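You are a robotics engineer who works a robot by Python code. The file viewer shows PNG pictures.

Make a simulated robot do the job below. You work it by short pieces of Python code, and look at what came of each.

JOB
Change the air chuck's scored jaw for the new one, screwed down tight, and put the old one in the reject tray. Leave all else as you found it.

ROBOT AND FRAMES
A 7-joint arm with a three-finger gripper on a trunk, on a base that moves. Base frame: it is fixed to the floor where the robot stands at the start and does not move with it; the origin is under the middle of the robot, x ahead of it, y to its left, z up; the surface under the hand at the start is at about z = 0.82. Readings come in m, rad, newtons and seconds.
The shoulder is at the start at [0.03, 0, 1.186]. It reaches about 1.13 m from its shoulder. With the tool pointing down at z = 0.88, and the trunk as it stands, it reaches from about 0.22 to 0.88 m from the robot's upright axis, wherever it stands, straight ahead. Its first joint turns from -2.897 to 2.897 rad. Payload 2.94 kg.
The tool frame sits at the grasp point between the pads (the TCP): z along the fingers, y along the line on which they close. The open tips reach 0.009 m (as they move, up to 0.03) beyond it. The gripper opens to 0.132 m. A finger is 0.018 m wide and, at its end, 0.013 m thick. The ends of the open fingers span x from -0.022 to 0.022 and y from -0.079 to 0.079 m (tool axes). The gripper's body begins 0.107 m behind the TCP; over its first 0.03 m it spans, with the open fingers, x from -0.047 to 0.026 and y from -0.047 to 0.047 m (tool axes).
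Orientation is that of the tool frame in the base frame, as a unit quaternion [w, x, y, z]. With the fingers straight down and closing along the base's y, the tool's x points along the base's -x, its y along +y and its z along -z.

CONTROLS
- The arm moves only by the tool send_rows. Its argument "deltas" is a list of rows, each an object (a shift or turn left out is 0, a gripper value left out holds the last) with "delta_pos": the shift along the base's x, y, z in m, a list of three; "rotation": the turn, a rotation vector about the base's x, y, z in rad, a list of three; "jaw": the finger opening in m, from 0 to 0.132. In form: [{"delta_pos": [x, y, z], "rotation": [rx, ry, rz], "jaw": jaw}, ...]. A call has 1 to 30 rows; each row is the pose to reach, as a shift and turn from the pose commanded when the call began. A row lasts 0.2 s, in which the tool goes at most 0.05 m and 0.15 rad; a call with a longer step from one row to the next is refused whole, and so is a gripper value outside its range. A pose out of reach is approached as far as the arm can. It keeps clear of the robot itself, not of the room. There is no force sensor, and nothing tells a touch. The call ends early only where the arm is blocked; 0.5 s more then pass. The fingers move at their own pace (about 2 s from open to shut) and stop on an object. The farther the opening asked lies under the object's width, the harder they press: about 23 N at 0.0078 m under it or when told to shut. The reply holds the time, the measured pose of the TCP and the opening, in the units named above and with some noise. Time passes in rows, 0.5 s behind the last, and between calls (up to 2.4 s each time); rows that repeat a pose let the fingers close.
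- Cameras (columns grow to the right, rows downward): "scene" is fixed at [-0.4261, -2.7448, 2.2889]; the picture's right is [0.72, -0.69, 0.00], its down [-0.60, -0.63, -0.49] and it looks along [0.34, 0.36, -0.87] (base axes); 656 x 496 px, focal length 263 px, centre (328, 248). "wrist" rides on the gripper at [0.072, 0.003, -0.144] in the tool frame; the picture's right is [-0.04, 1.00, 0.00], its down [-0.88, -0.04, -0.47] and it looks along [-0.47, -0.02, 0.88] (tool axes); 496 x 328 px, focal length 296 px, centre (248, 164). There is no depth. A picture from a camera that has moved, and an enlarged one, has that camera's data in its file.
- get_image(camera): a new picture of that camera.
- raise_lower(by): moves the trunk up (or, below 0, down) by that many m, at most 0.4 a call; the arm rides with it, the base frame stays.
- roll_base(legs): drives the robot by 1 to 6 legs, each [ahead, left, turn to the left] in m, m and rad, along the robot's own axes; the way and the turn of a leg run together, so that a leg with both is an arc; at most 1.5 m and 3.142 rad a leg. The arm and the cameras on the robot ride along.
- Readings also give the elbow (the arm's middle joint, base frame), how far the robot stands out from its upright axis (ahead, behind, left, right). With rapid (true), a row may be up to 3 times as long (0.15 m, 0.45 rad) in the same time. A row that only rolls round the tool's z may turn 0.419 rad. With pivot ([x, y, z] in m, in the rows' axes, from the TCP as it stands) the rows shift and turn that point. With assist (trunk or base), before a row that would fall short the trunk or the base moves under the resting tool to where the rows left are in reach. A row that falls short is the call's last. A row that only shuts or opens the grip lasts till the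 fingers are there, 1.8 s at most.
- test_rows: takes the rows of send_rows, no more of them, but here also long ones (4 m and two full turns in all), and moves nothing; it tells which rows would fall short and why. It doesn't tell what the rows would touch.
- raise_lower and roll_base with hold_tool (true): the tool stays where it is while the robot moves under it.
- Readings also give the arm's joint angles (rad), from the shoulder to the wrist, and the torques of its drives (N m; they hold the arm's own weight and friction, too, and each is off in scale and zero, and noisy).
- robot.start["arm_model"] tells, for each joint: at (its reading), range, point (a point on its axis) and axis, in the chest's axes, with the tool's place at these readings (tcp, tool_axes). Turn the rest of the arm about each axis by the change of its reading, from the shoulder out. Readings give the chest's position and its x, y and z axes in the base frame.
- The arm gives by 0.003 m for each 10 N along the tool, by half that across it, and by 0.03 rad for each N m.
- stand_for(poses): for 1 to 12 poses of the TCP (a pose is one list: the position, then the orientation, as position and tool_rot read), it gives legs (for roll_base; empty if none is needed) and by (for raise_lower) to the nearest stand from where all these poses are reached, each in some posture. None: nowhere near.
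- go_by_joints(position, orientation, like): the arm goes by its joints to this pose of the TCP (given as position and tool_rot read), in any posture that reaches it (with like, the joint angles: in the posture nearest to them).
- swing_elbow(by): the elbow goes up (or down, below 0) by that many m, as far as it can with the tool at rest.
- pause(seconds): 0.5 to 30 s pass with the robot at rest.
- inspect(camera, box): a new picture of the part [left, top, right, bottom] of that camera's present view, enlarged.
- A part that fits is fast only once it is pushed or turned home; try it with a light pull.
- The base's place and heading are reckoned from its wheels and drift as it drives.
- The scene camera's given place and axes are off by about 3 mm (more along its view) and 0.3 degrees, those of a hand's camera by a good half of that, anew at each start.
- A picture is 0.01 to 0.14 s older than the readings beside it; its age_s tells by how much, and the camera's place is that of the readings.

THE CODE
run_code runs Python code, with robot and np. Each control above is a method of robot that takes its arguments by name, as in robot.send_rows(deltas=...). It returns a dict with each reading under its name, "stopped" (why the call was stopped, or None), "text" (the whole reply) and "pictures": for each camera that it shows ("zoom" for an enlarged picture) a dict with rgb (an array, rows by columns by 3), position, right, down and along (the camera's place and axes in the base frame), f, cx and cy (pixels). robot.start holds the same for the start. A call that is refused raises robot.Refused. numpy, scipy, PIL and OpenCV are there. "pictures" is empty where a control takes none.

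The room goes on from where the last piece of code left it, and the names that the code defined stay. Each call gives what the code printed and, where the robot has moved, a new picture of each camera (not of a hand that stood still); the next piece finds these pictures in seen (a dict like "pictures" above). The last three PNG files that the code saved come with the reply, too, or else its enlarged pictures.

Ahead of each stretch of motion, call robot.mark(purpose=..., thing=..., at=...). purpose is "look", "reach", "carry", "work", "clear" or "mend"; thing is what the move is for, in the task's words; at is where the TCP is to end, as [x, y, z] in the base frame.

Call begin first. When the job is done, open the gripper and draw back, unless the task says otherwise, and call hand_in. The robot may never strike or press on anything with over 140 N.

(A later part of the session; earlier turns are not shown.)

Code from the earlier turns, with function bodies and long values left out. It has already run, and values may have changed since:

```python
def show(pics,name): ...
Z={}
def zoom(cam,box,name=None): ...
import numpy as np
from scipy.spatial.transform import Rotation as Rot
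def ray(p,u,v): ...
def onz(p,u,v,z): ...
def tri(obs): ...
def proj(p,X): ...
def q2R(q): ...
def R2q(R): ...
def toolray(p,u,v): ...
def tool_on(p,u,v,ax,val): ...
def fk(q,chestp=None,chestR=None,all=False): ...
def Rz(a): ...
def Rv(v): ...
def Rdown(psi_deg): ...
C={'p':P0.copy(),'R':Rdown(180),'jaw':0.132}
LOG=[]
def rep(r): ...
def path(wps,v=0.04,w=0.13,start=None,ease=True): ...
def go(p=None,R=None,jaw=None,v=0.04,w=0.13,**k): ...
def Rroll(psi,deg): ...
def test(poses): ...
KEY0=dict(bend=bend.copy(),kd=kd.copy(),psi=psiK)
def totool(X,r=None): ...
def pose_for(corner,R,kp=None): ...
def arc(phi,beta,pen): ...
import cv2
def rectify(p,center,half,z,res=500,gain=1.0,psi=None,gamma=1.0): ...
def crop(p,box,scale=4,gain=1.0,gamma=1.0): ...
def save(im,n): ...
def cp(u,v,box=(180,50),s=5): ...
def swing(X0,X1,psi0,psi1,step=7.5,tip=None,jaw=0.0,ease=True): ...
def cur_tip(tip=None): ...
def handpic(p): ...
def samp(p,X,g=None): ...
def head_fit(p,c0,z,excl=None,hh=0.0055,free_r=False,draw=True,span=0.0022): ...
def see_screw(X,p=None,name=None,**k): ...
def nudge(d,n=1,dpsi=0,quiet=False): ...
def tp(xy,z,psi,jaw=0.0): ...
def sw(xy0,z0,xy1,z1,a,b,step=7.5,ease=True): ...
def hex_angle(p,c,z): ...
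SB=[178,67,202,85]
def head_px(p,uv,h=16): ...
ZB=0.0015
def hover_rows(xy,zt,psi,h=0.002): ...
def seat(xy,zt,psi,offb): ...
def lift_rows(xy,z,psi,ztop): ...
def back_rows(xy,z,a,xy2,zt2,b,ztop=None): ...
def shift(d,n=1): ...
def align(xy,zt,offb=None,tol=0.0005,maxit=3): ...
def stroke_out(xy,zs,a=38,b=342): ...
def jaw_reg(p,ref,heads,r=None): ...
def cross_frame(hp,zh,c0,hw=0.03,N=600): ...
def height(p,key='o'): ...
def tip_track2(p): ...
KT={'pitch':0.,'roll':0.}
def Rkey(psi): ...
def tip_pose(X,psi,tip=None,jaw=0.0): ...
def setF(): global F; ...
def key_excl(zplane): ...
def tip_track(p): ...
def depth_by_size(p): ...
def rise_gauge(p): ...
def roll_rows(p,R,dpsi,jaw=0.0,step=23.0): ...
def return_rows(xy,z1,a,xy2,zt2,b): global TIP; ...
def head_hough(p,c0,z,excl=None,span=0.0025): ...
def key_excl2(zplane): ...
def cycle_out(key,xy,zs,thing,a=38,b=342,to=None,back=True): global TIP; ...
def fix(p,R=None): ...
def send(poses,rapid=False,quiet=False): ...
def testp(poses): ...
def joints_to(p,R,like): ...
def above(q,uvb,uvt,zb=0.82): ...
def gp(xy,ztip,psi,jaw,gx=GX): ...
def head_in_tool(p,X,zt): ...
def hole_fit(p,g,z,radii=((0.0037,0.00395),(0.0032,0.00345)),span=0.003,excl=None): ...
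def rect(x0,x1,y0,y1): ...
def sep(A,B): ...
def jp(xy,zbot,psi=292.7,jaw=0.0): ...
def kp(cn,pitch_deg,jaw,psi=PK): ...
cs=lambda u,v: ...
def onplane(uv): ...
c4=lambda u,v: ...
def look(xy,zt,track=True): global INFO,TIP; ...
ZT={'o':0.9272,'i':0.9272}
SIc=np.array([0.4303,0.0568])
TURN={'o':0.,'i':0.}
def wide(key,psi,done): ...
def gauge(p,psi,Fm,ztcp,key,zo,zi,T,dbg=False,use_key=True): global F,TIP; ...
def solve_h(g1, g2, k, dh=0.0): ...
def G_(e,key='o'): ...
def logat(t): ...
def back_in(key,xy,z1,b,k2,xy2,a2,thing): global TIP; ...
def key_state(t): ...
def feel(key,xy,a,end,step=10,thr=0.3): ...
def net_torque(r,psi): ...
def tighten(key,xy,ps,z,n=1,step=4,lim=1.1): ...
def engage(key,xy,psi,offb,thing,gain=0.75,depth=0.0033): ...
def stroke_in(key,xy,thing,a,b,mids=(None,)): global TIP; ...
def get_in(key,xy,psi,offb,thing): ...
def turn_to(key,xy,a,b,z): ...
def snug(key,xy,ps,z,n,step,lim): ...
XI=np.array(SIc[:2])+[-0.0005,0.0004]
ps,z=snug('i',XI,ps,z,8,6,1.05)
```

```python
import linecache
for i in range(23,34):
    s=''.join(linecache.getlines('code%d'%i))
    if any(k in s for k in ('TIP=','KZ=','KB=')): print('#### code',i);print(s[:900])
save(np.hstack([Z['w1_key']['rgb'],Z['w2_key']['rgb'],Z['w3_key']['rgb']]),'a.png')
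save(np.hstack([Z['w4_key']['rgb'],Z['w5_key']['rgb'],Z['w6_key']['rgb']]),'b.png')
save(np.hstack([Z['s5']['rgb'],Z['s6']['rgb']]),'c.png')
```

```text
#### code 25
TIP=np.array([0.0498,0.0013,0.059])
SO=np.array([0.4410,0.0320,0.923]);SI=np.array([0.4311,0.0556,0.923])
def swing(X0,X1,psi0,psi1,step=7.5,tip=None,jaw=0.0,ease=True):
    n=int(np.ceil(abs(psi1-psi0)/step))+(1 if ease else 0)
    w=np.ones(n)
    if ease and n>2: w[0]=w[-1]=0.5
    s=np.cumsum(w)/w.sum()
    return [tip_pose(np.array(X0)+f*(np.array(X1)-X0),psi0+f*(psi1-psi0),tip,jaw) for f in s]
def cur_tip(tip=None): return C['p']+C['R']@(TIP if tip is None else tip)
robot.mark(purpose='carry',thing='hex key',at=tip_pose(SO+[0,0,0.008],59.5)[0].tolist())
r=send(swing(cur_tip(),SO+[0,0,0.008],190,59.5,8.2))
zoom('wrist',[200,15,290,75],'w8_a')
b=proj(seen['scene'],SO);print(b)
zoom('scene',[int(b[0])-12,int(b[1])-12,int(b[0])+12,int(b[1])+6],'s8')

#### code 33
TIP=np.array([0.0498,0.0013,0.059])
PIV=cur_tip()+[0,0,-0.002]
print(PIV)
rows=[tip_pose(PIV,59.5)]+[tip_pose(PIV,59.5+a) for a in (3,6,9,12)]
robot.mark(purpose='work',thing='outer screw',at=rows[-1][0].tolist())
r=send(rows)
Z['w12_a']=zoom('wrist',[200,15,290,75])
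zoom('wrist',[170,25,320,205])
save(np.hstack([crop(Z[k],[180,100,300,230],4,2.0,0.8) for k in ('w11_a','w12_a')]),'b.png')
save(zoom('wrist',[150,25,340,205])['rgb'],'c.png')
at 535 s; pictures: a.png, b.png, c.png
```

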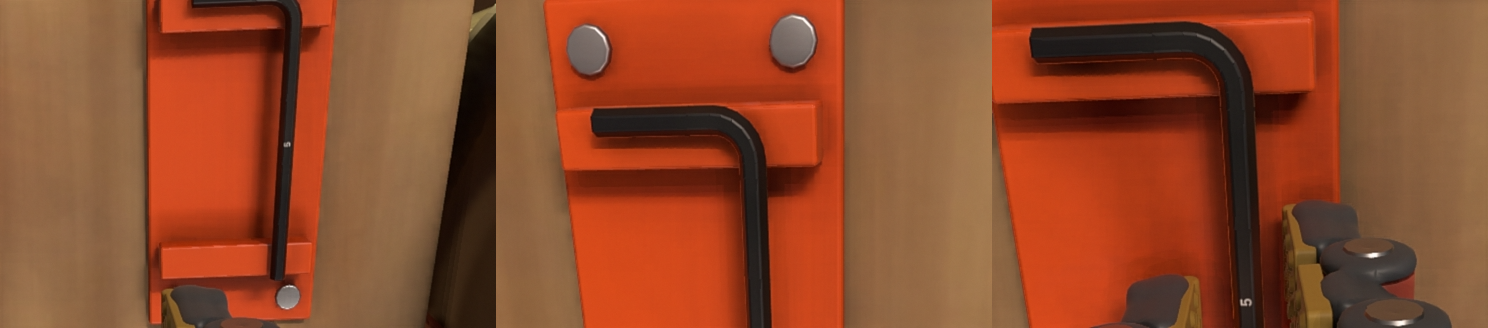

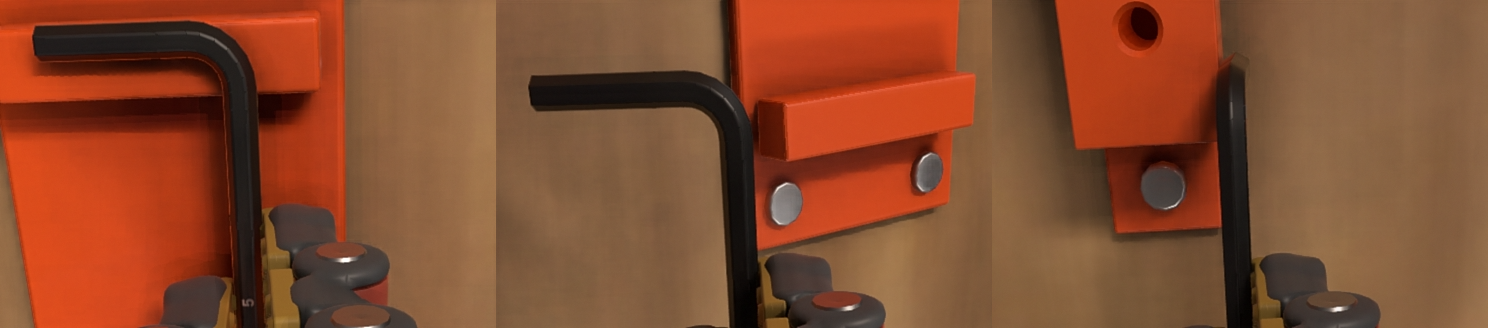

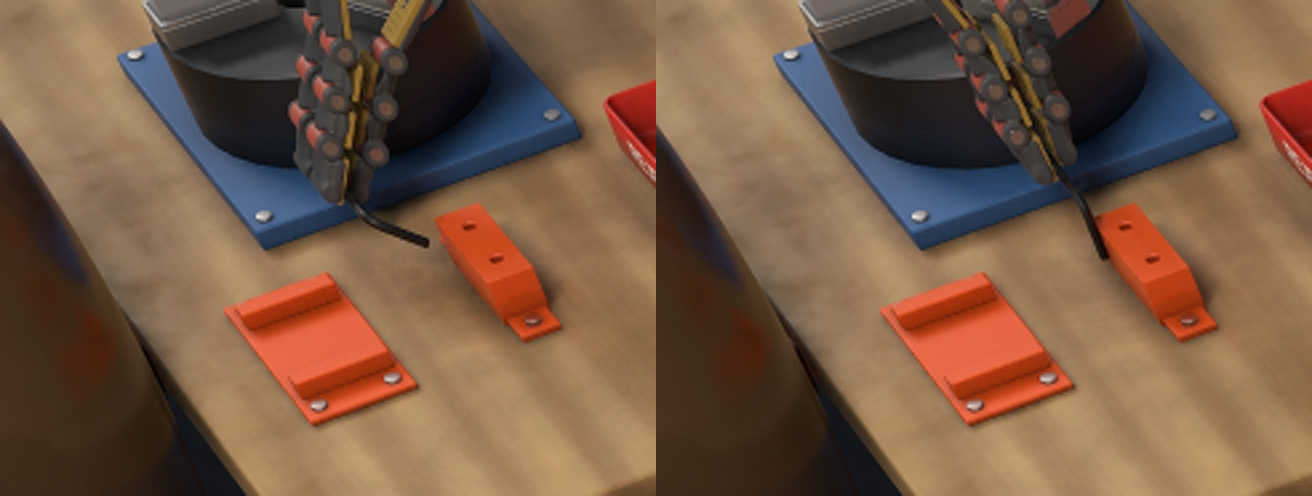

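```python
robot.mark(purpose='clear',thing='inner screw',at=tp(XI,0.945,73)[0].tolist())
r=send([tp(XI,z,67.5),tp(XI,z,71),tp(XI,z+0.0003,72.5)],quiet=True)
print(net_torque(r,72.5),r['finger_gap'],r['joint torques']);o=look(XI,ZT['i'],False)
if r['finger_gap']<0.0062:
    r=send(lift_rows(XI+o[:2]*0.5,z,73,0.945),quiet=True);print(r['finger_gap'],r['joint torques'])
    p=zoom('wrist',[170,10,330,116],'w80');save(crop(p,[0,0,496,328],2,1.3,0.8),'b.png')
    p=zoom('scene',SB,'s80');save(crop(p,[50,150,450,420],2.5,1.2,0.8),'c.png')
```

```text
(0.15, 0.1) 0.0047 [-0.56, -16.95, -18.4, -8.24, -0.23, 0.12, 0.15]
off hand [ 0.22 -0.08] base [0.14 0.19] {'score': 23.1, 'dark': 0.1, 'gap': -2.6}
0.0047 [-1.68, -14.81, -17.89, -10.28, -0.16, -0.05, -0.04]
at 537 s; pictures: scene, wrist, a.png, b.png, c.png
```

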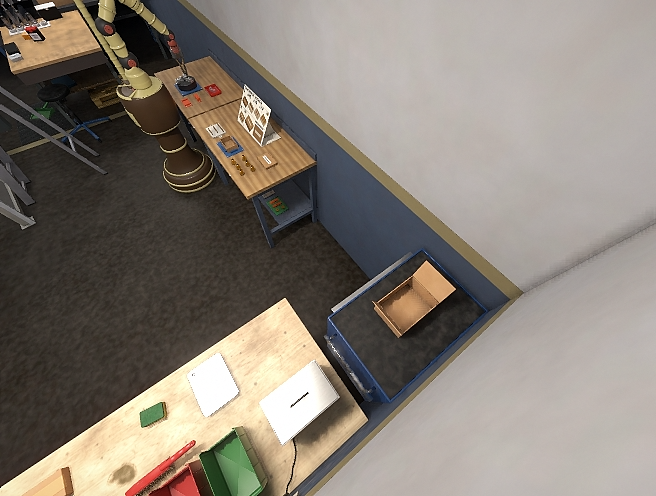

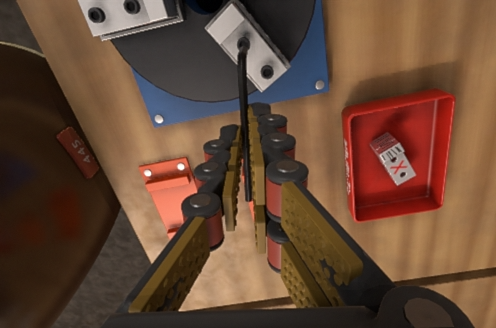

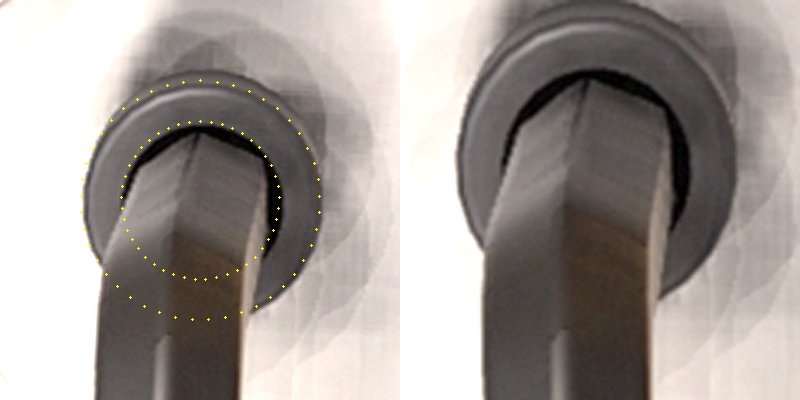

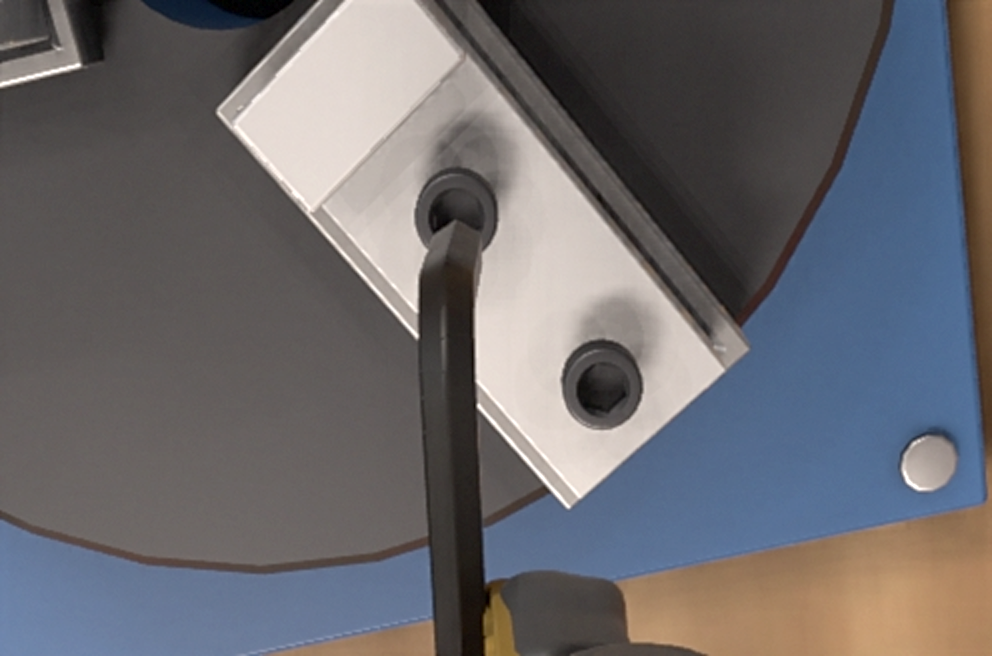

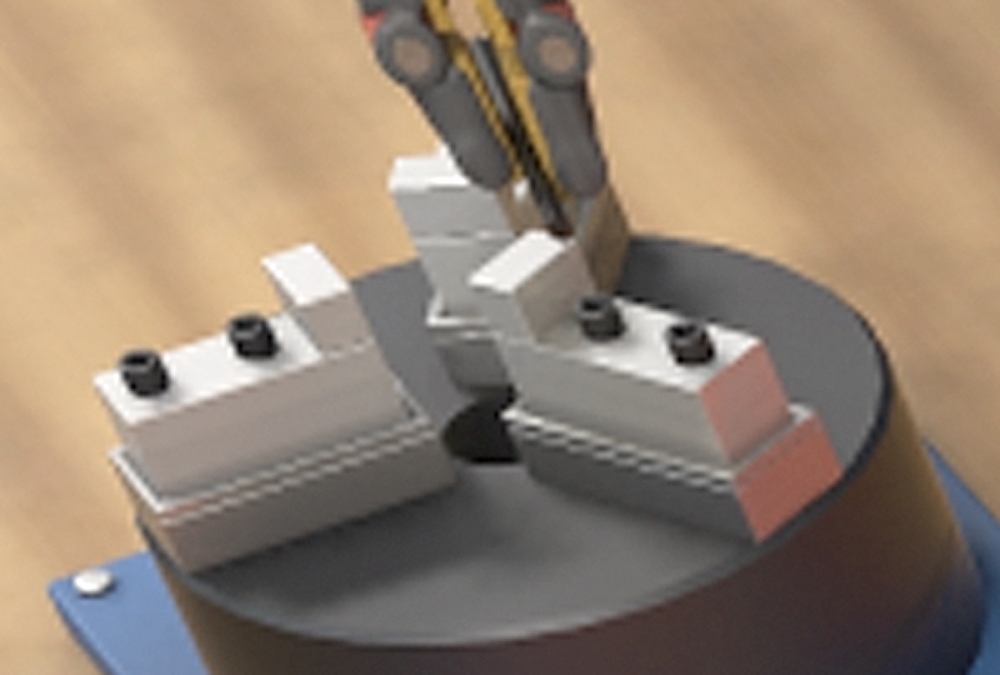

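```python
B0=KEY0['bend'].copy();kd=KEY0['kd'].copy();psiK=KEY0['psi'];tow=np.array([-kd[1],kd[0],0.]);up=np.array([0,0,1.])
print(B0,kd,tow,psiK)
for u,v in ((62,113),(68,168),(322,102),(324,164),(96,122)):
    q=onz(Z['w2_key'],u,v,0.8325);print(np.round(q,4),round((q-B0)@tow*1e3,1),round((q-B0)@kd*1e3,1))
TIP=np.array([0.0477,0.0002,0.0556]);KT['pitch']=0.0
CO=np.array([-0.001,-0.0014,0])
hov=B0+CO+tow*0.048+kd*0.0
w3=tp(hov,0.846-ZB,psiK)
p0=C['p'].copy()
wps=[(p0+(w3[0]-p0)*[0.30,0.45,0.0]+[0,0,0.002],Rdown(140),0.0),(p0+(w3[0]-p0)*[0.75,0.85,0.40],Rdown(210),0.0),(w3[0]+[0,0,0.012],Rdown(256),0.0),w3]
rows=path(wps,v=0.02,w=0.135)
for q,R,j in rows[::3]: print(np.round(q+R@TIP,3),end=' ')
print(len(rows));print(testp(rows[:len(rows)*3//4]))
print(robot.stand_for(poses=[list(map(float,np.r_[w3[0],R2q(w3[1])]))]))
```

```text
[ 0.2538 -0.1549  0.835 ] [-0.1334 -0.9911  0.    ] [ 0.9911 -0.1334  0.    ] 262.33178106251114
[ 0.2958 -0.1623  0.8325] 42.6 1.7
[ 0.2974 -0.1515  0.8325] 42.8 -9.2
[ 0.2408 -0.156   0.8325] -12.8 2.7
[ 0.242  -0.1444  0.8325] -13.1 -8.9
[ 0.2888 -0.1595  0.8325] 35.2 -0.1
[0.425 0.054 0.945] [0.395 0.036 0.946] [0.366 0.01  0.947] [ 0.341 -0.021  0.944] [ 0.317 -0.055  0.93 ] [ 0.301 -0.09   0.917] [ 0.292 -0.123  0.902] [ 0.292 -0.146  0.878] [ 0.298 -0.162  0.852] 26
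every row is in reach
{'stopped': None, 'text': 'legs: []\nby: 0.0', 'legs': [], 'by': 0.0, 'pictures': {}}
at 537 s; pictures: scene, wrist
```

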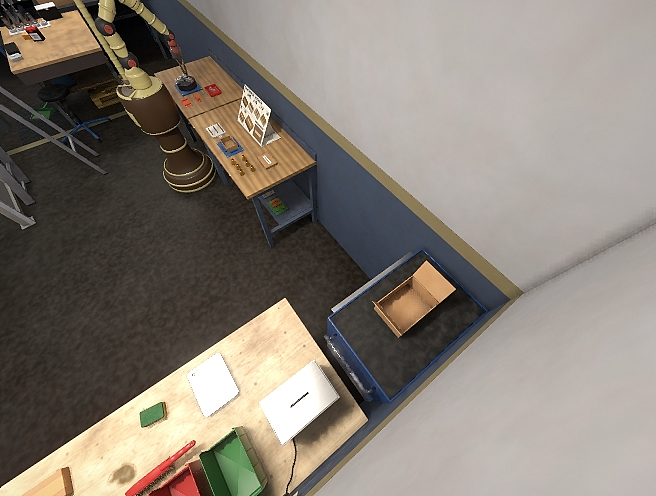

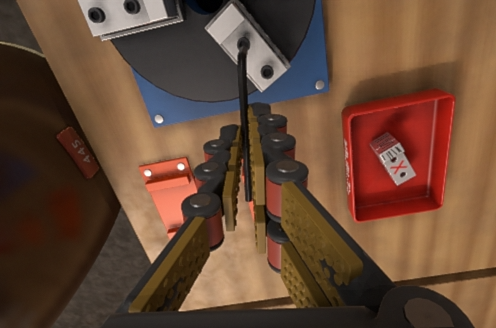

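```python
hov=B0+CO+tow*0.0485+kd*(-0.003)
w3=tp(hov,0.842-ZB,psiK)
wps=[(p0+(w3[0]-p0)*[0.30,0.45,0.0]+[0,0,0.002],Rdown(140),0.0),(p0+(w3[0]-p0)*[0.75,0.85,0.40],Rdown(210),0.0),(w3[0]+[0,0,0.014],Rdown(256),0.0),w3]
rows=path(wps,v=0.02,w=0.135)
robot.mark(purpose='carry',thing='hex key',at=w3[0].tolist())
r=send(rows)
p=zoom('wrist',[190,10,370,129],'w81');save(crop(p,[0,0,496,328],2,1.3,0.8),'a.png')
p=zoom('scene',[176,88,200,106],'s81');save(p['rgb'],'b.png')
```

```text
t 542.9 pos [0.3073, -0.1123, 0.8992] err mm [-0.86 -0.38  3.1 ] rot err deg [-0.08  0.09 -0.36] gap 0.0047
   q [0.389, -0.061, 0.831, 2.168, -0.002, 0.202, -1.819] tau [-1.1, -13.02, -16.11, -5.63, -0.04, 0.05, -0.02]
at 543 s; pictures: scene, wrist, a.png, b.png
```

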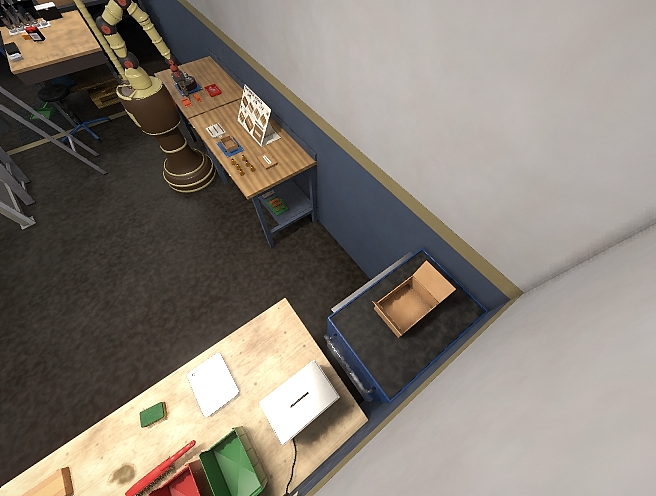

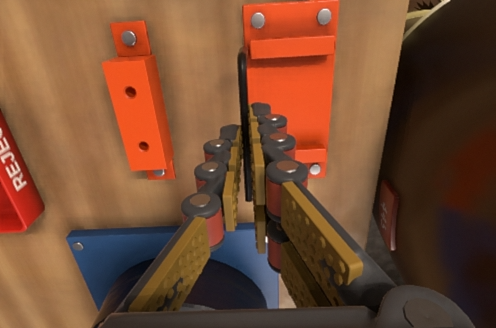

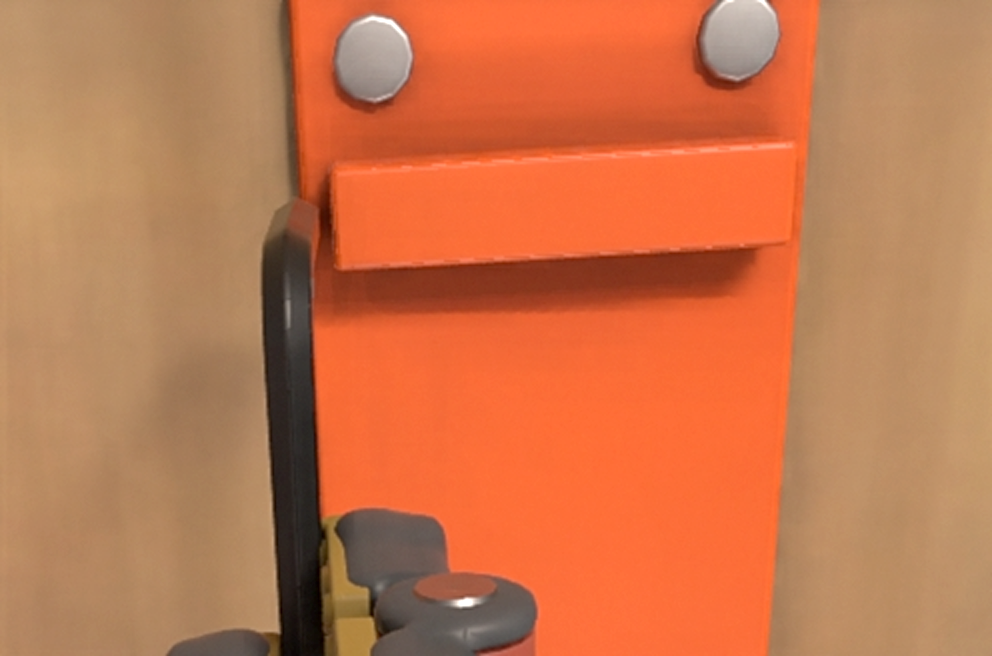

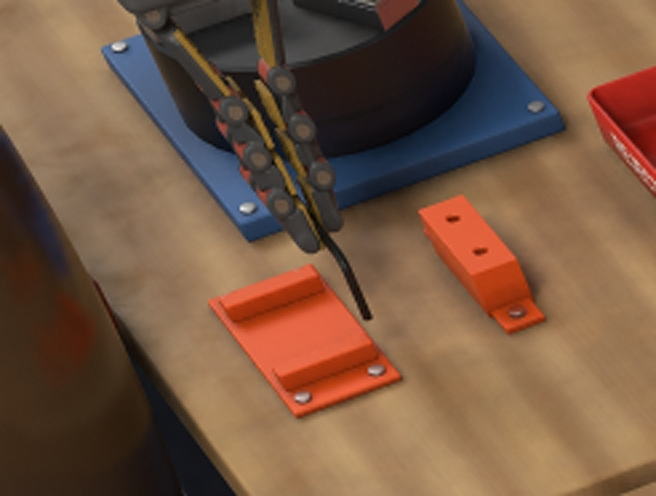

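```python
p=Z['w81'];r=C['r'];Rm=q2R(r['tool_rot']);tipm=np.array(r['position'])+Rm@TIP
print('tip read',np.round(tipm,4),'cmd',np.round(C['p']+C['R']@TIP,4),'px',np.array(proj(p,tipm))*2)
for u,v in ((335,168),(338,268),(795,142),(791,243)):
    q=onz(p,u/2,v/2,0.8325);print(np.round(q,4),'rel B0',round((q-B0)@tow*1e3,1),round((q-B0)@kd*1e3,1),'rel tip',round((q-tipm)@tow*1e3,1),round((q-tipm)@kd*1e3,1))
print(tri([(p,795/2,142/2),(Z['w2_key'],322,102)]),tri([(p,338/2,268/2),(Z['w2_key'],68,168)]))
print(tool_on(p,297/2,199/2,2,0.0556),tool_on(p,290/2,300/2,2,0.020),tool_on(p,302/2,640/2,2,0.023))
for e in LOG[:12]: print(np.round(e[0],3),e[2]['position'],e[2]['joint angles'])
```

```text
tip read [ 0.3004 -0.1596  0.8437] cmd [ 0.3016 -0.1592  0.8405] px [295.0256 210.734 ]
[ 0.2952 -0.1621  0.8325] rel B0 41.9 1.6 rel tip -4.8 3.2
[ 0.2968 -0.1508  0.8325] rel B0 42.0 -9.8 rel tip -4.7 -8.2
[ 0.241  -0.155   0.8325] rel B0 -12.7 1.8 rel tip -59.4 3.4
[ 0.242  -0.1437  0.8325] rel B0 -13.2 -9.6 rel tip -59.9 -8.0
(array([ 0.2409, -0.1555,  0.8324]), [0.00048, 0.00048]) (array([ 0.2967, -0.1514,  0.8343]), [0.00029, 0.00029])
[0.05   0.0009 0.0556] [0.0451 0.0004 0.02  ] [ 0.0092 -0.0003  0.023 ]
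[ 0.33 -0.09  1.  ] [0.3297, -0.09, 1.0003] [0.291, -0.232, 0.565, 2.264, 0.0, 0.546, -1.744]
[ 0.25  -0.102  0.9  ] [0.2493, -0.1, 0.9017] [0.522, -0.621, 1.093, 2.323, 0.483, 0.175, -2.435]
[ 0.259 -0.105  0.856] [0.259, -0.1052, 0.8575] [0.464, -0.267, 1.016, 2.238, 0.361, 0.079, -2.26]
[ 0.259 -0.105  0.856] [0.2586, -0.105, 0.8572] [0.463, -0.264, 1.012, 2.239, 0.361, 0.077, -2.258]
[ 0.353 -0.046  0.88 ] [0.3544, -0.0463, 0.8791] [0.14, 0.508, 0.377, 1.936, -0.007, 0.93, -1.576]
[ 0.378 -0.048  0.886] [0.3775, -0.0476, 0.8885] [0.138, 0.166, 0.496, 2.232, -0.002, 0.246, -1.567]
[0.496 0.034 1.002] [0.4953, 0.035, 1.0028] [-0.073, 0.169, 0.311, 2.009, -0.002, 0.649, -0.101]
[ 0.415 -0.01   0.99 ] [0.4147, -0.0096, 0.99] [0.026, 0.009, 0.389, 2.189, 0.0, 0.55, 2.079]
[ 0.414 -0.01   0.985] [0.4133, -0.011, 0.9878] [0.031, 0.012, 0.394, 2.19, 0.002, 0.539, 2.072]
[ 0.414 -0.009  0.985] [0.4133, -0.0092, 0.9871] [0.026, 0.014, 0.394, 2.19, 0.0, 0.538, 2.077]
[ 0.414 -0.009  0.982] [0.4138, -0.0093, 0.9837] [0.026, 0.016, 0.398, 2.19, 0.0, 0.531, 2.077]
[ 0.413 -0.01   0.977] [0.4134, -0.0082, 0.9791] [0.024, 0.021, 0.405, 2.19, -0.002, 0.518, 2.082]
at 543 s; pictures: none, as the robot has not moved
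```

```python
RK=Rdown(psiK);PB=C['p'].copy()     # commanded pose at which the corner is at s=4.75, h=44.2-0.4
def atsh(s,h,dk=-0.001,jaw=0.0): return (PB+tow*(s-4.75)*1e-3+up*(h-44.0)*1e-3+kd*dk,RK,jaw)
def hook(th):
    t=np.radians(th)
    if th<=55:
        d=np.interp(th,[0,35,55],[27.3,28.5,33.5]);return (-d*np.sin(t)+2.5*np.cos(t),d*np.cos(t)+2.5*np.sin(t))
    st=np.interp(th,[55,90],[0,-8.0]);return (st-33.5*np.sin(t)+2.5*np.cos(t),33.5*np.cos(t)+2.5*np.sin(t))
rows=[atsh(5.2,41),atsh(5.4,35),atsh(5.2,30),atsh(4.5,27.6)]+[atsh(*hook(t)) for t in np.arange(0,64,4.5)]
print([np.round(hook(t),1) for t in range(0,91,10)])
print(testp(rows+[atsh(*hook(t)) for t in (70,80,90)]))
robot.mark(purpose='work',thing='hex key',at=rows[-1][0].tolist())
r=send(rows)
p=zoom('wrist',[170,20,320,120],'w82');save(crop(p,[0,0,496,328],2,1.3,0.8),'a.png')
p=zoom('scene',[178,92,194,104],'s82');save(p['rgb'],'b.png')
```

```text
[array([ 2.5, 27.3]), array([-2.3, 27.7]), array([-7.2, 27.2]), array([-12. ,  25.8]), array([-17.2,  24.4]), array([-23.1,  22.6]), array([-28.9,  18.9]), array([-34.1,  13.8]), array([-38.3,   8.3]), array([-41.5,   2.5])]
every row is in reach
t 547.1 pos [0.2747, -0.1068, 0.8735] err mm [ 1.39 -0.58  3.96] rot err deg [0.   0.   0.13] gap 0.005
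   q [0.412, -0.052, 0.899, 2.199, -0.01, 0.094, -1.841] tau [-0.81, -12.17, -14.5, -3.11, -0.07, -0.04, 0.09]
at 547 s; pictures: scene, wrist, a.png, b.png
```

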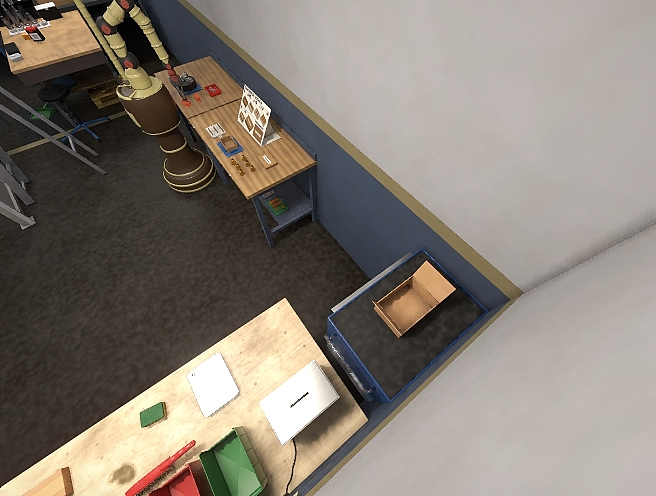

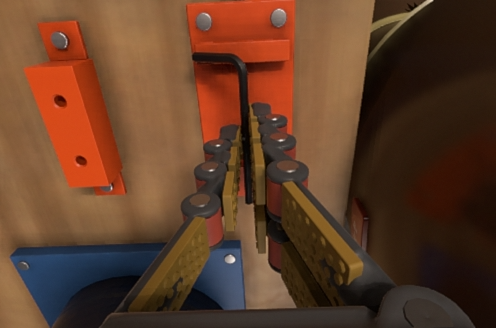

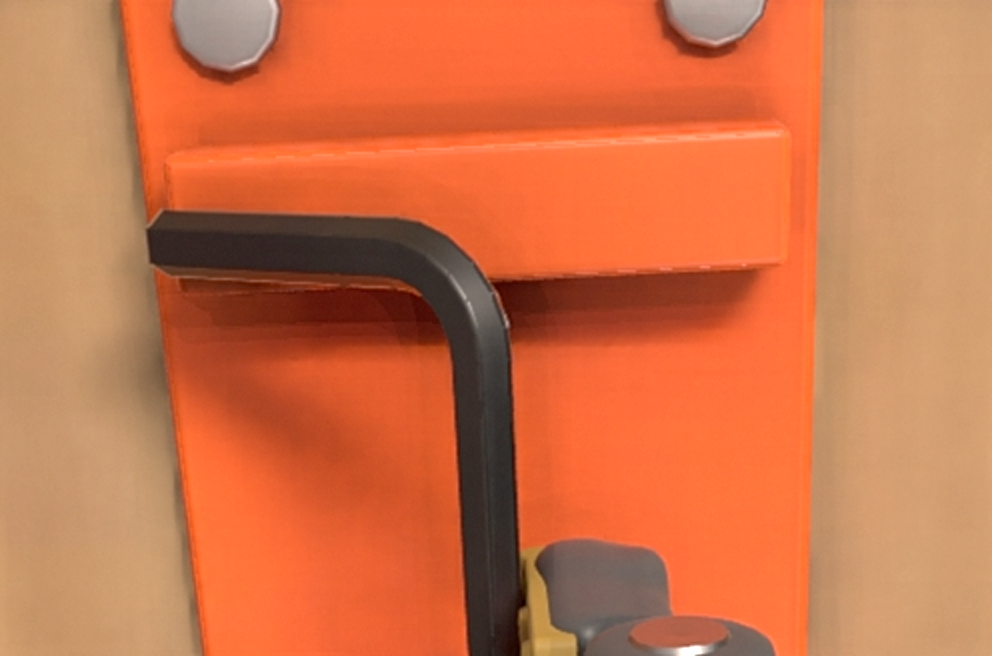

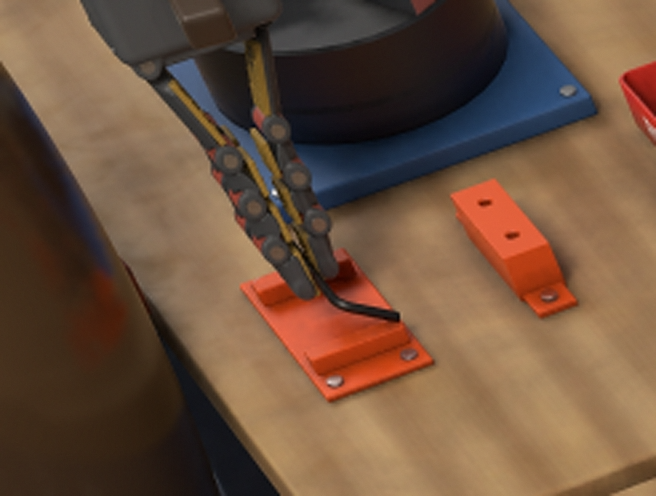

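```python
r=C['r'];Rm=q2R(r['tool_rot']);pm=np.array(r['position'])
pw=Z['w82'];psn=Z['s82']
print(np.array(proj(Z['s81'],tipm)), 'seen about (367,317)')
for nm,a,b in (('tip',(153/2,240/2),(398,317)),('corner',(482/2,250/2),(334,305))):
    X,e=tri([(pw,*a),(psn,*b)]);print(nm,np.round(X,4),e,'tool',np.round(Rm.T@(X-pm),4))
X,e=tri([(pw,787/2,125/2),(psn,306,355)]);print('rib corner',X,e)
for zt in (0.018,0.020,0.022,0.024): print(zt,tool_on(pw,482/2,250/2,2,zt),tool_on(seen['wrist'],249,203,2,zt))
for h in (0.8345,0.835,0.836): q=onz(pw,153/2,240/2,h);print(q,Rm.T@(q-pm))
p=zoom('wrist',[215,165,285,212]);save(crop(p,[0,0,496,328],2,1.8,0.8),'a.png')
save(crop(psn,[230,220,440,400],4,1.2,0.8),'b.png')
```

```text
[375.8154 330.902 ] seen about (367,317)
tip [ 0.2949 -0.1583  0.8444] [4e-05, 4e-05] tool [ 0.0484 -0.0268  0.0291]
corner [ 0.266  -0.1551  0.8624] [0.00067, 0.00067] tool [0.049  0.0023 0.0111]
rib corner [ 0.2394 -0.1576  0.8455] [0.0016, 0.0016]
0.018 [0.0485 0.0007 0.018 ] [-0.0433 -0.      0.018 ]
0.02 [0.0482 0.0007 0.02  ] [-0.0447 -0.0001  0.02  ]
0.022 [0.0479 0.0006 0.022 ] [-0.0461 -0.0001  0.022 ]
0.024 [0.0476 0.0006 0.024 ] [-0.0476 -0.0002  0.024 ]
[ 0.2968 -0.1572  0.8345] [ 0.047  -0.0285  0.039 ]
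[ 0.2967 -0.1572  0.835 ] [ 0.0471 -0.0284  0.0385]
[ 0.2965 -0.1574  0.836 ] [ 0.0472 -0.0283  0.0375]
at 547 s; pictures: a.png, b.png
```

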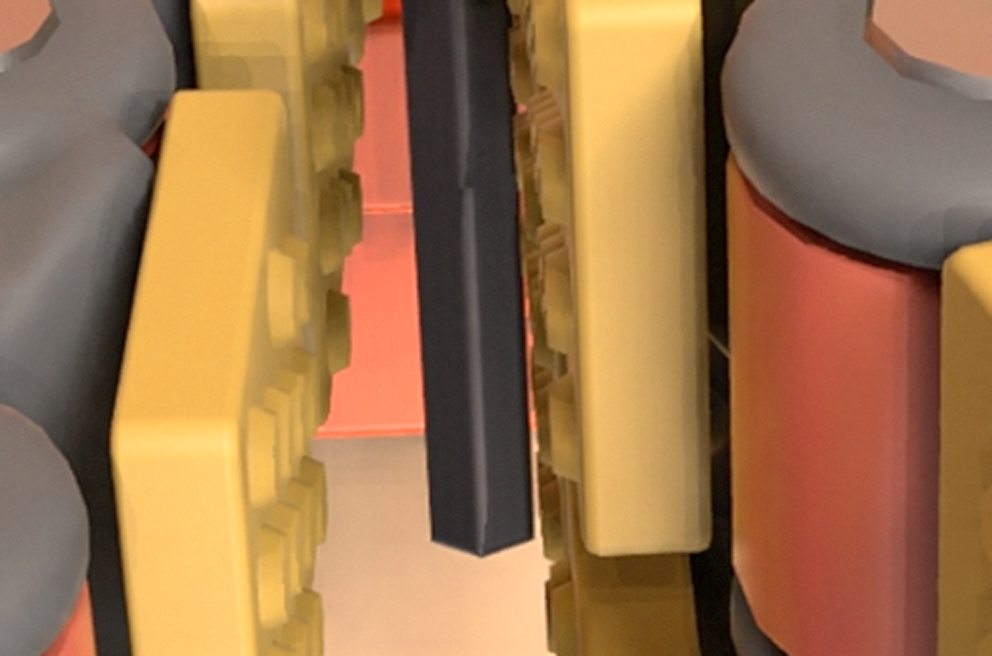

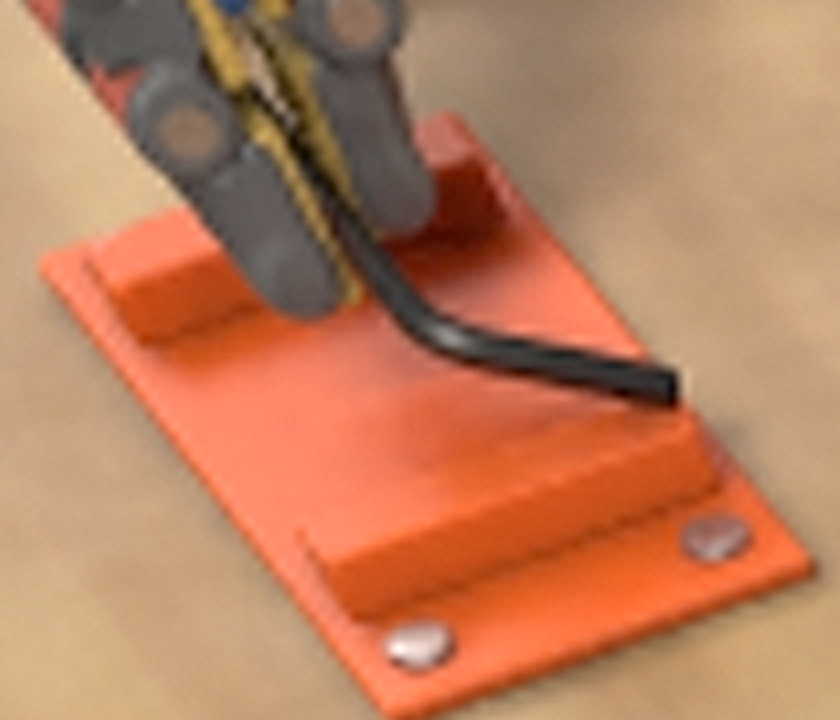

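```python
P1=C['p'].copy()
def fin(th,jaw=0.0):
    t=np.radians(th);t0=np.radians(57.5);f=(th-57.5)/32.5
    ds=-33.5*(np.sin(t)-np.sin(t0))-6.5*f;dh=33.5*(np.cos(t)-np.cos(t0))+2.5*(np.sin(t)-np.sin(t0))
    return (P1+tow*ds*1e-3+up*dh*1e-3+kd*0.002*min(1,f*1.3),RK,jaw)
rows=[fin(t) for t in (60,64,68,72,76,80,84,87,89,90)]
print(rows[-1][0],testp(rows))
robot.mark(purpose='carry',thing='hex key',at=rows[-1][0].tolist())
r=send(rows)
p=zoom('wrist',[170,20,320,120],'w83');save(crop(p,[0,0,496,328],2,1.3,0.8),'a.png')
p=zoom('scene',[178,92,194,104],'s83');save(crop(p,[200,220,440,420],4,1.2,0.8),'b.png')
p=zoom('wrist',[200,150,300,216]);save(crop(p,[0,0,496,328],2,1.5,0.8),'c.png')
```

```text
[ 0.2614 -0.1066  0.8519] every row is in reach
t 549.6 pos [0.2619, -0.1072, 0.8564] err mm [ 0.49 -0.57  4.47] rot err deg [-0.08  0.09  0.13] gap 0.006
   q [0.436, -0.096, 0.925, 2.213, -0.005, 0.098, -1.871] tau [-0.79, -11.99, -14.49, -4.15, 0.03, -0.09, 0.01]
at 550 s; pictures: scene, wrist, a.png, b.png, c.png
```

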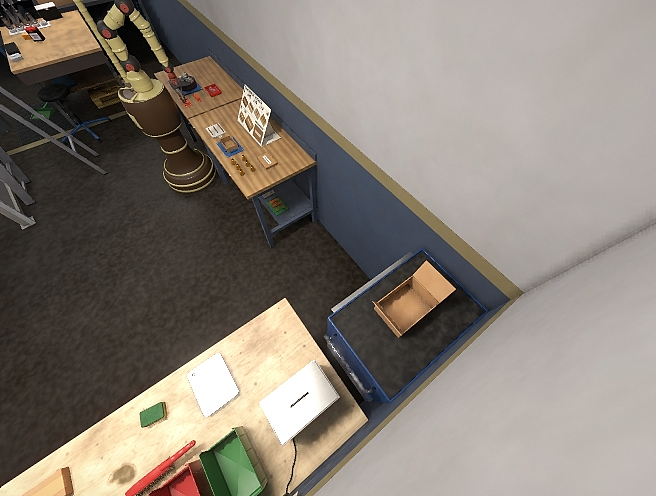

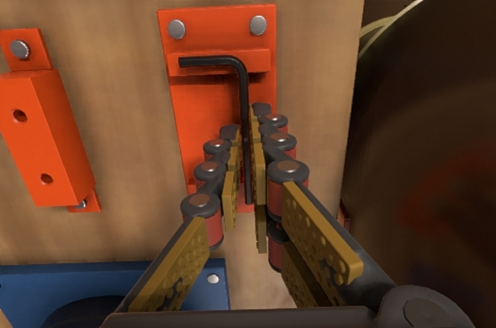

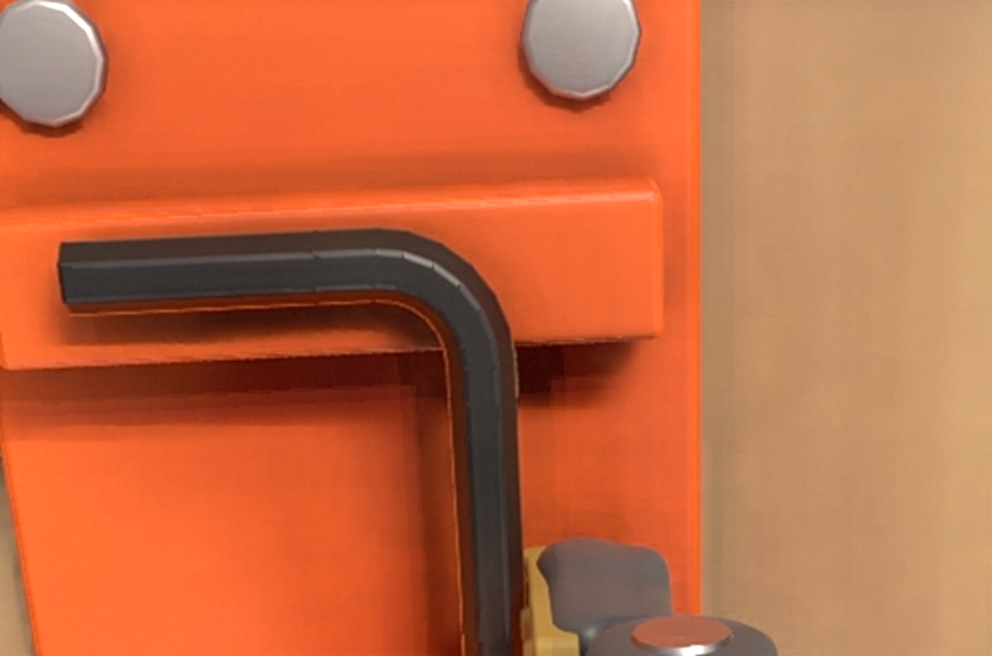

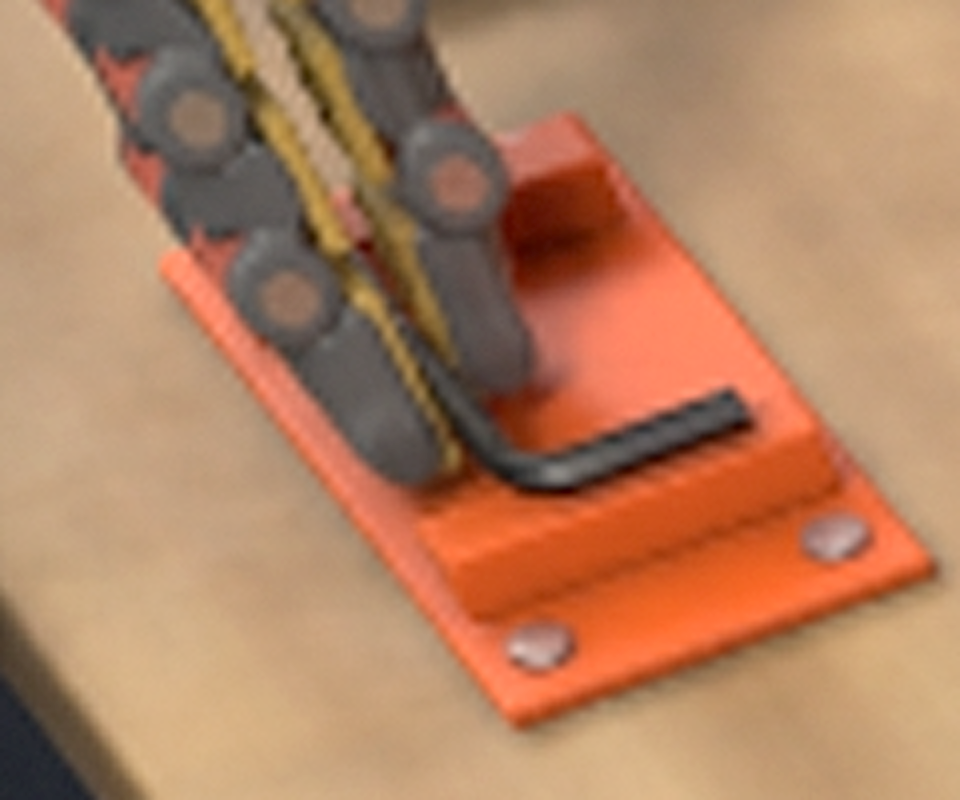

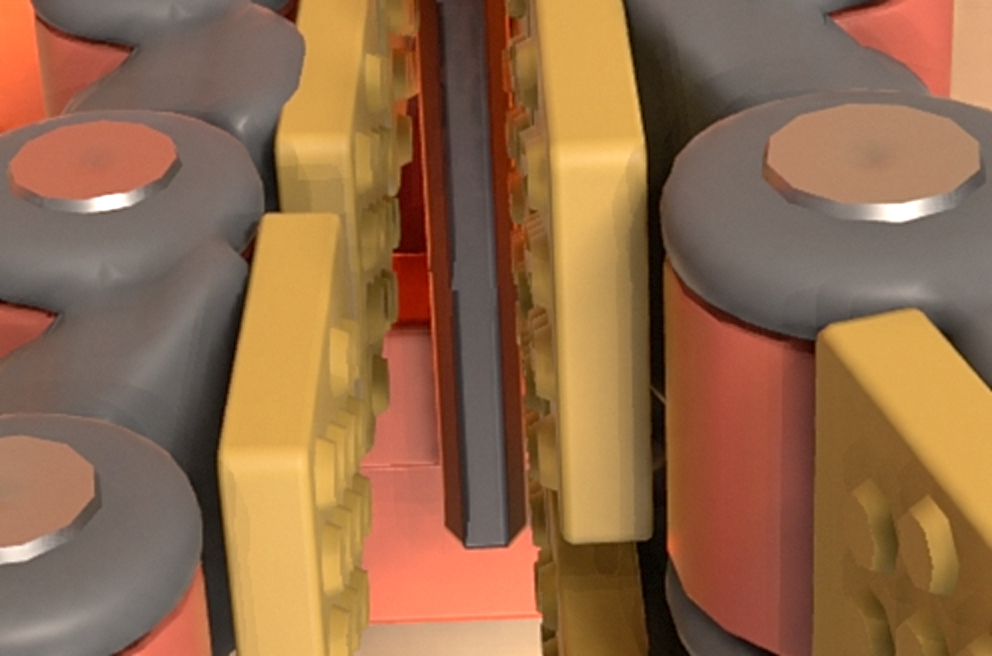

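```python
P2=C['p']+np.array([0,0,-0.0012])
robot.mark(purpose='carry',thing='hex key',at=P2.tolist())
r=send([(P2,RK,0.0)],quiet=True)
PE=np.array([0.33,-0.09,1.03])
robot.mark(purpose='clear',thing='hex key',at=PE.tolist())
r=send([(P2,RK,0.022)],quiet=True);print(r['finger_gap'],r['position'])
p=zoom('wrist',[170,20,320,220],'w84');save(crop(p,[0,0,p['rgb'].shape[1],p['rgb'].shape[0]],2,1.3,0.8),'a.png')
if r['finger_gap']>0.015:
    rows=path([(P2+[0,0,0.03],RK,0.022),(P2+[0.02,0.004,0.09],RK,0.08),(PE,RK,0.08)],v=0.025)
    r=send(rows)
p=zoom('scene',[170,62,226,112],'s85');save(crop(p,[0,0,p['rgb'].shape[1],p['rgb'].shape[0]],1.7,1.2,0.8),'b.png')
```

```text
0.0219 [0.2624, -0.107, 0.853]
t 553.1 pos [0.333, -0.0921, 1.0327] err mm [ 3.  -2.1  2.7] rot err deg [-0.06  0.25  0.13] gap 0.0796
   q [0.295, -0.295, 0.559, 2.234, -0.002, 0.646, -1.731] tau [-0.78, -8.67, -15.56, -10.59, -0.07, -0.02, -0.11]
at 553 s; pictures: scene, wrist, a.png, b.png
```

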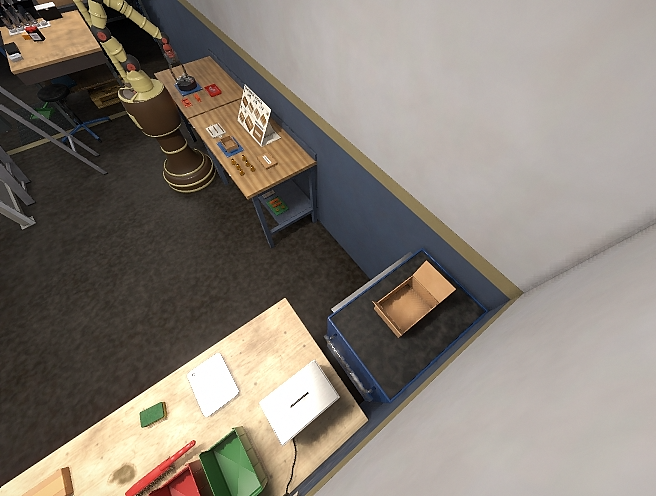

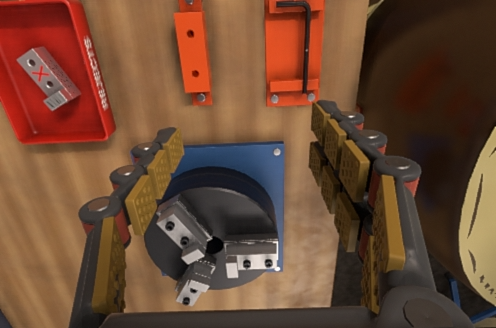

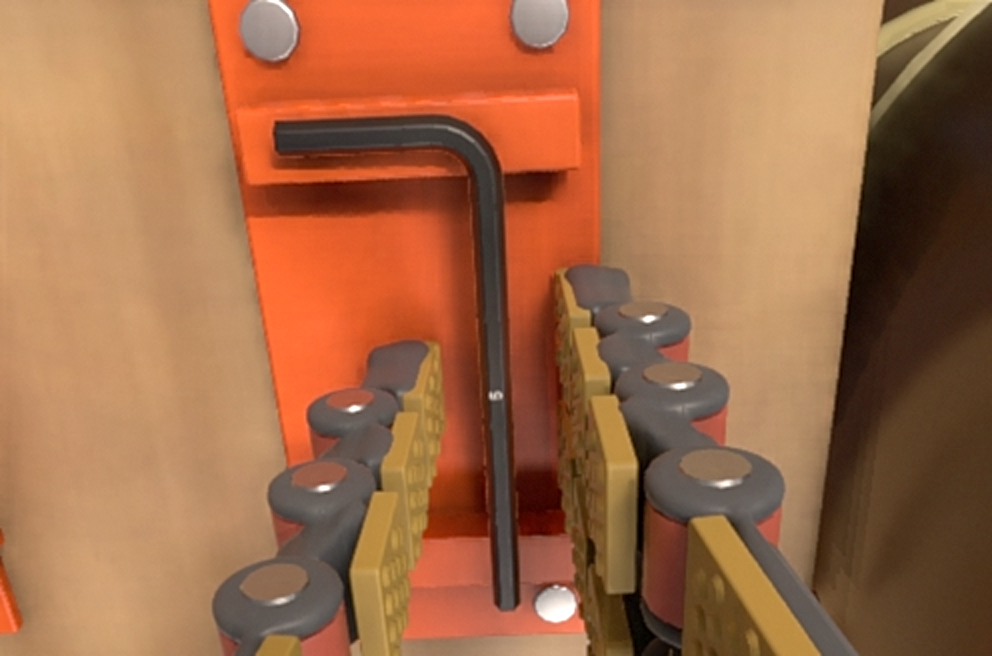

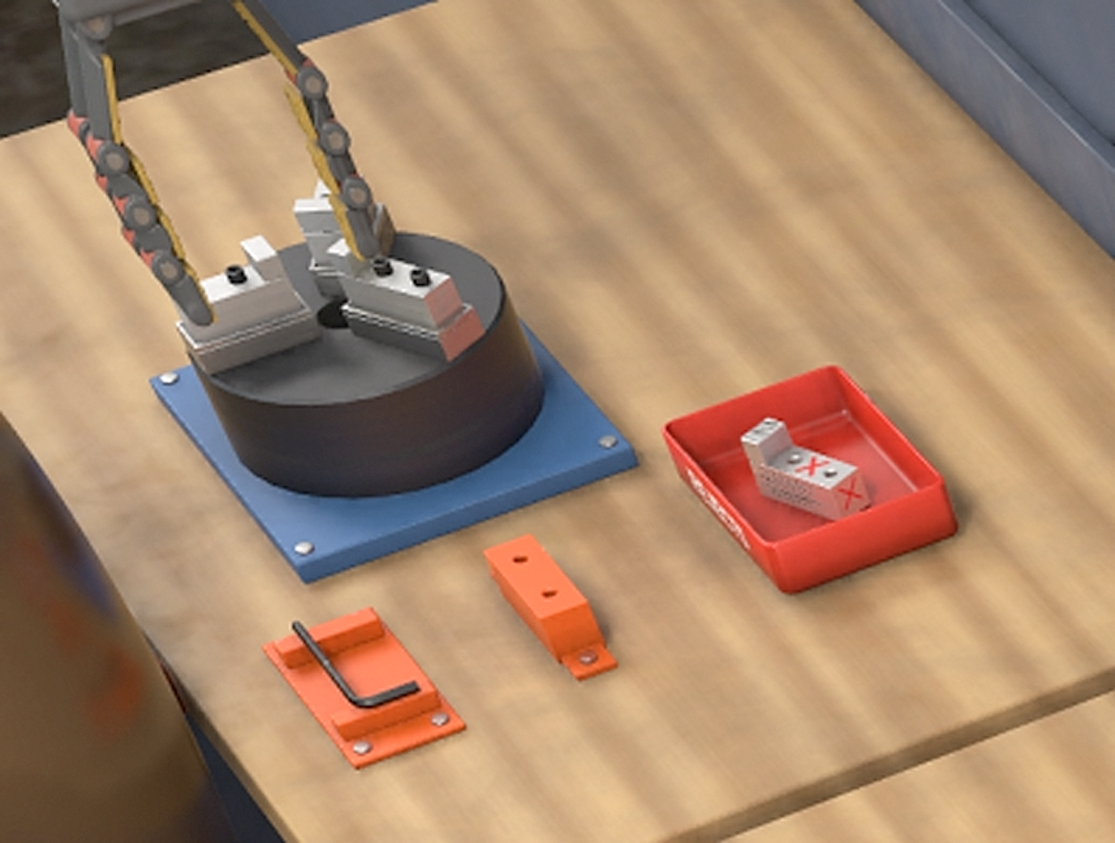

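```python
p=zoom('wrist',[140,185,290,310],'w86');save(crop(p,[0,0,p['rgb'].shape[1],p['rgb'].shape[0]],2.2,1.5,0.8),'a.png')
s0=robot.start['pictures']['scene']['rgb'];s1=robot.get_image(camera='scene')['pictures']['scene']['rgb']
save(np.hstack([cv2.resize(s[0:260,90:350],None,fx=2.5,fy=2.5,interpolation=cv2.INTER_CUBIC) for s in (s0,s1)]),'b.png')
a=Z['s_chuck'];print(a['f'],a['cx'],a['cy'])
p=zoom('scene',SB,'s86')
A=rectify(a,(0.43,0.06),0.07,0.92,500,1.2);B=rectify(p,(0.43,0.06),0.07,0.92,500,1.2)
save(np.hstack([A,B]),'c.png')
w=robot.get_image(camera='wrist')['pictures']['wrist']
print(onz(w,305,92,0.835),onz(w,277,4,0.835),'was (0.266,-0.063), (0.2876,-0.159)')
```

```text
4208.7 2536.0 2920.0
[ 0.2686 -0.063   0.835 ] [ 0.2889 -0.1577  0.835 ] was (0.266,-0.063), (0.2876,-0.159)
at 553 s; pictures: a.png, b.png, c.png
```

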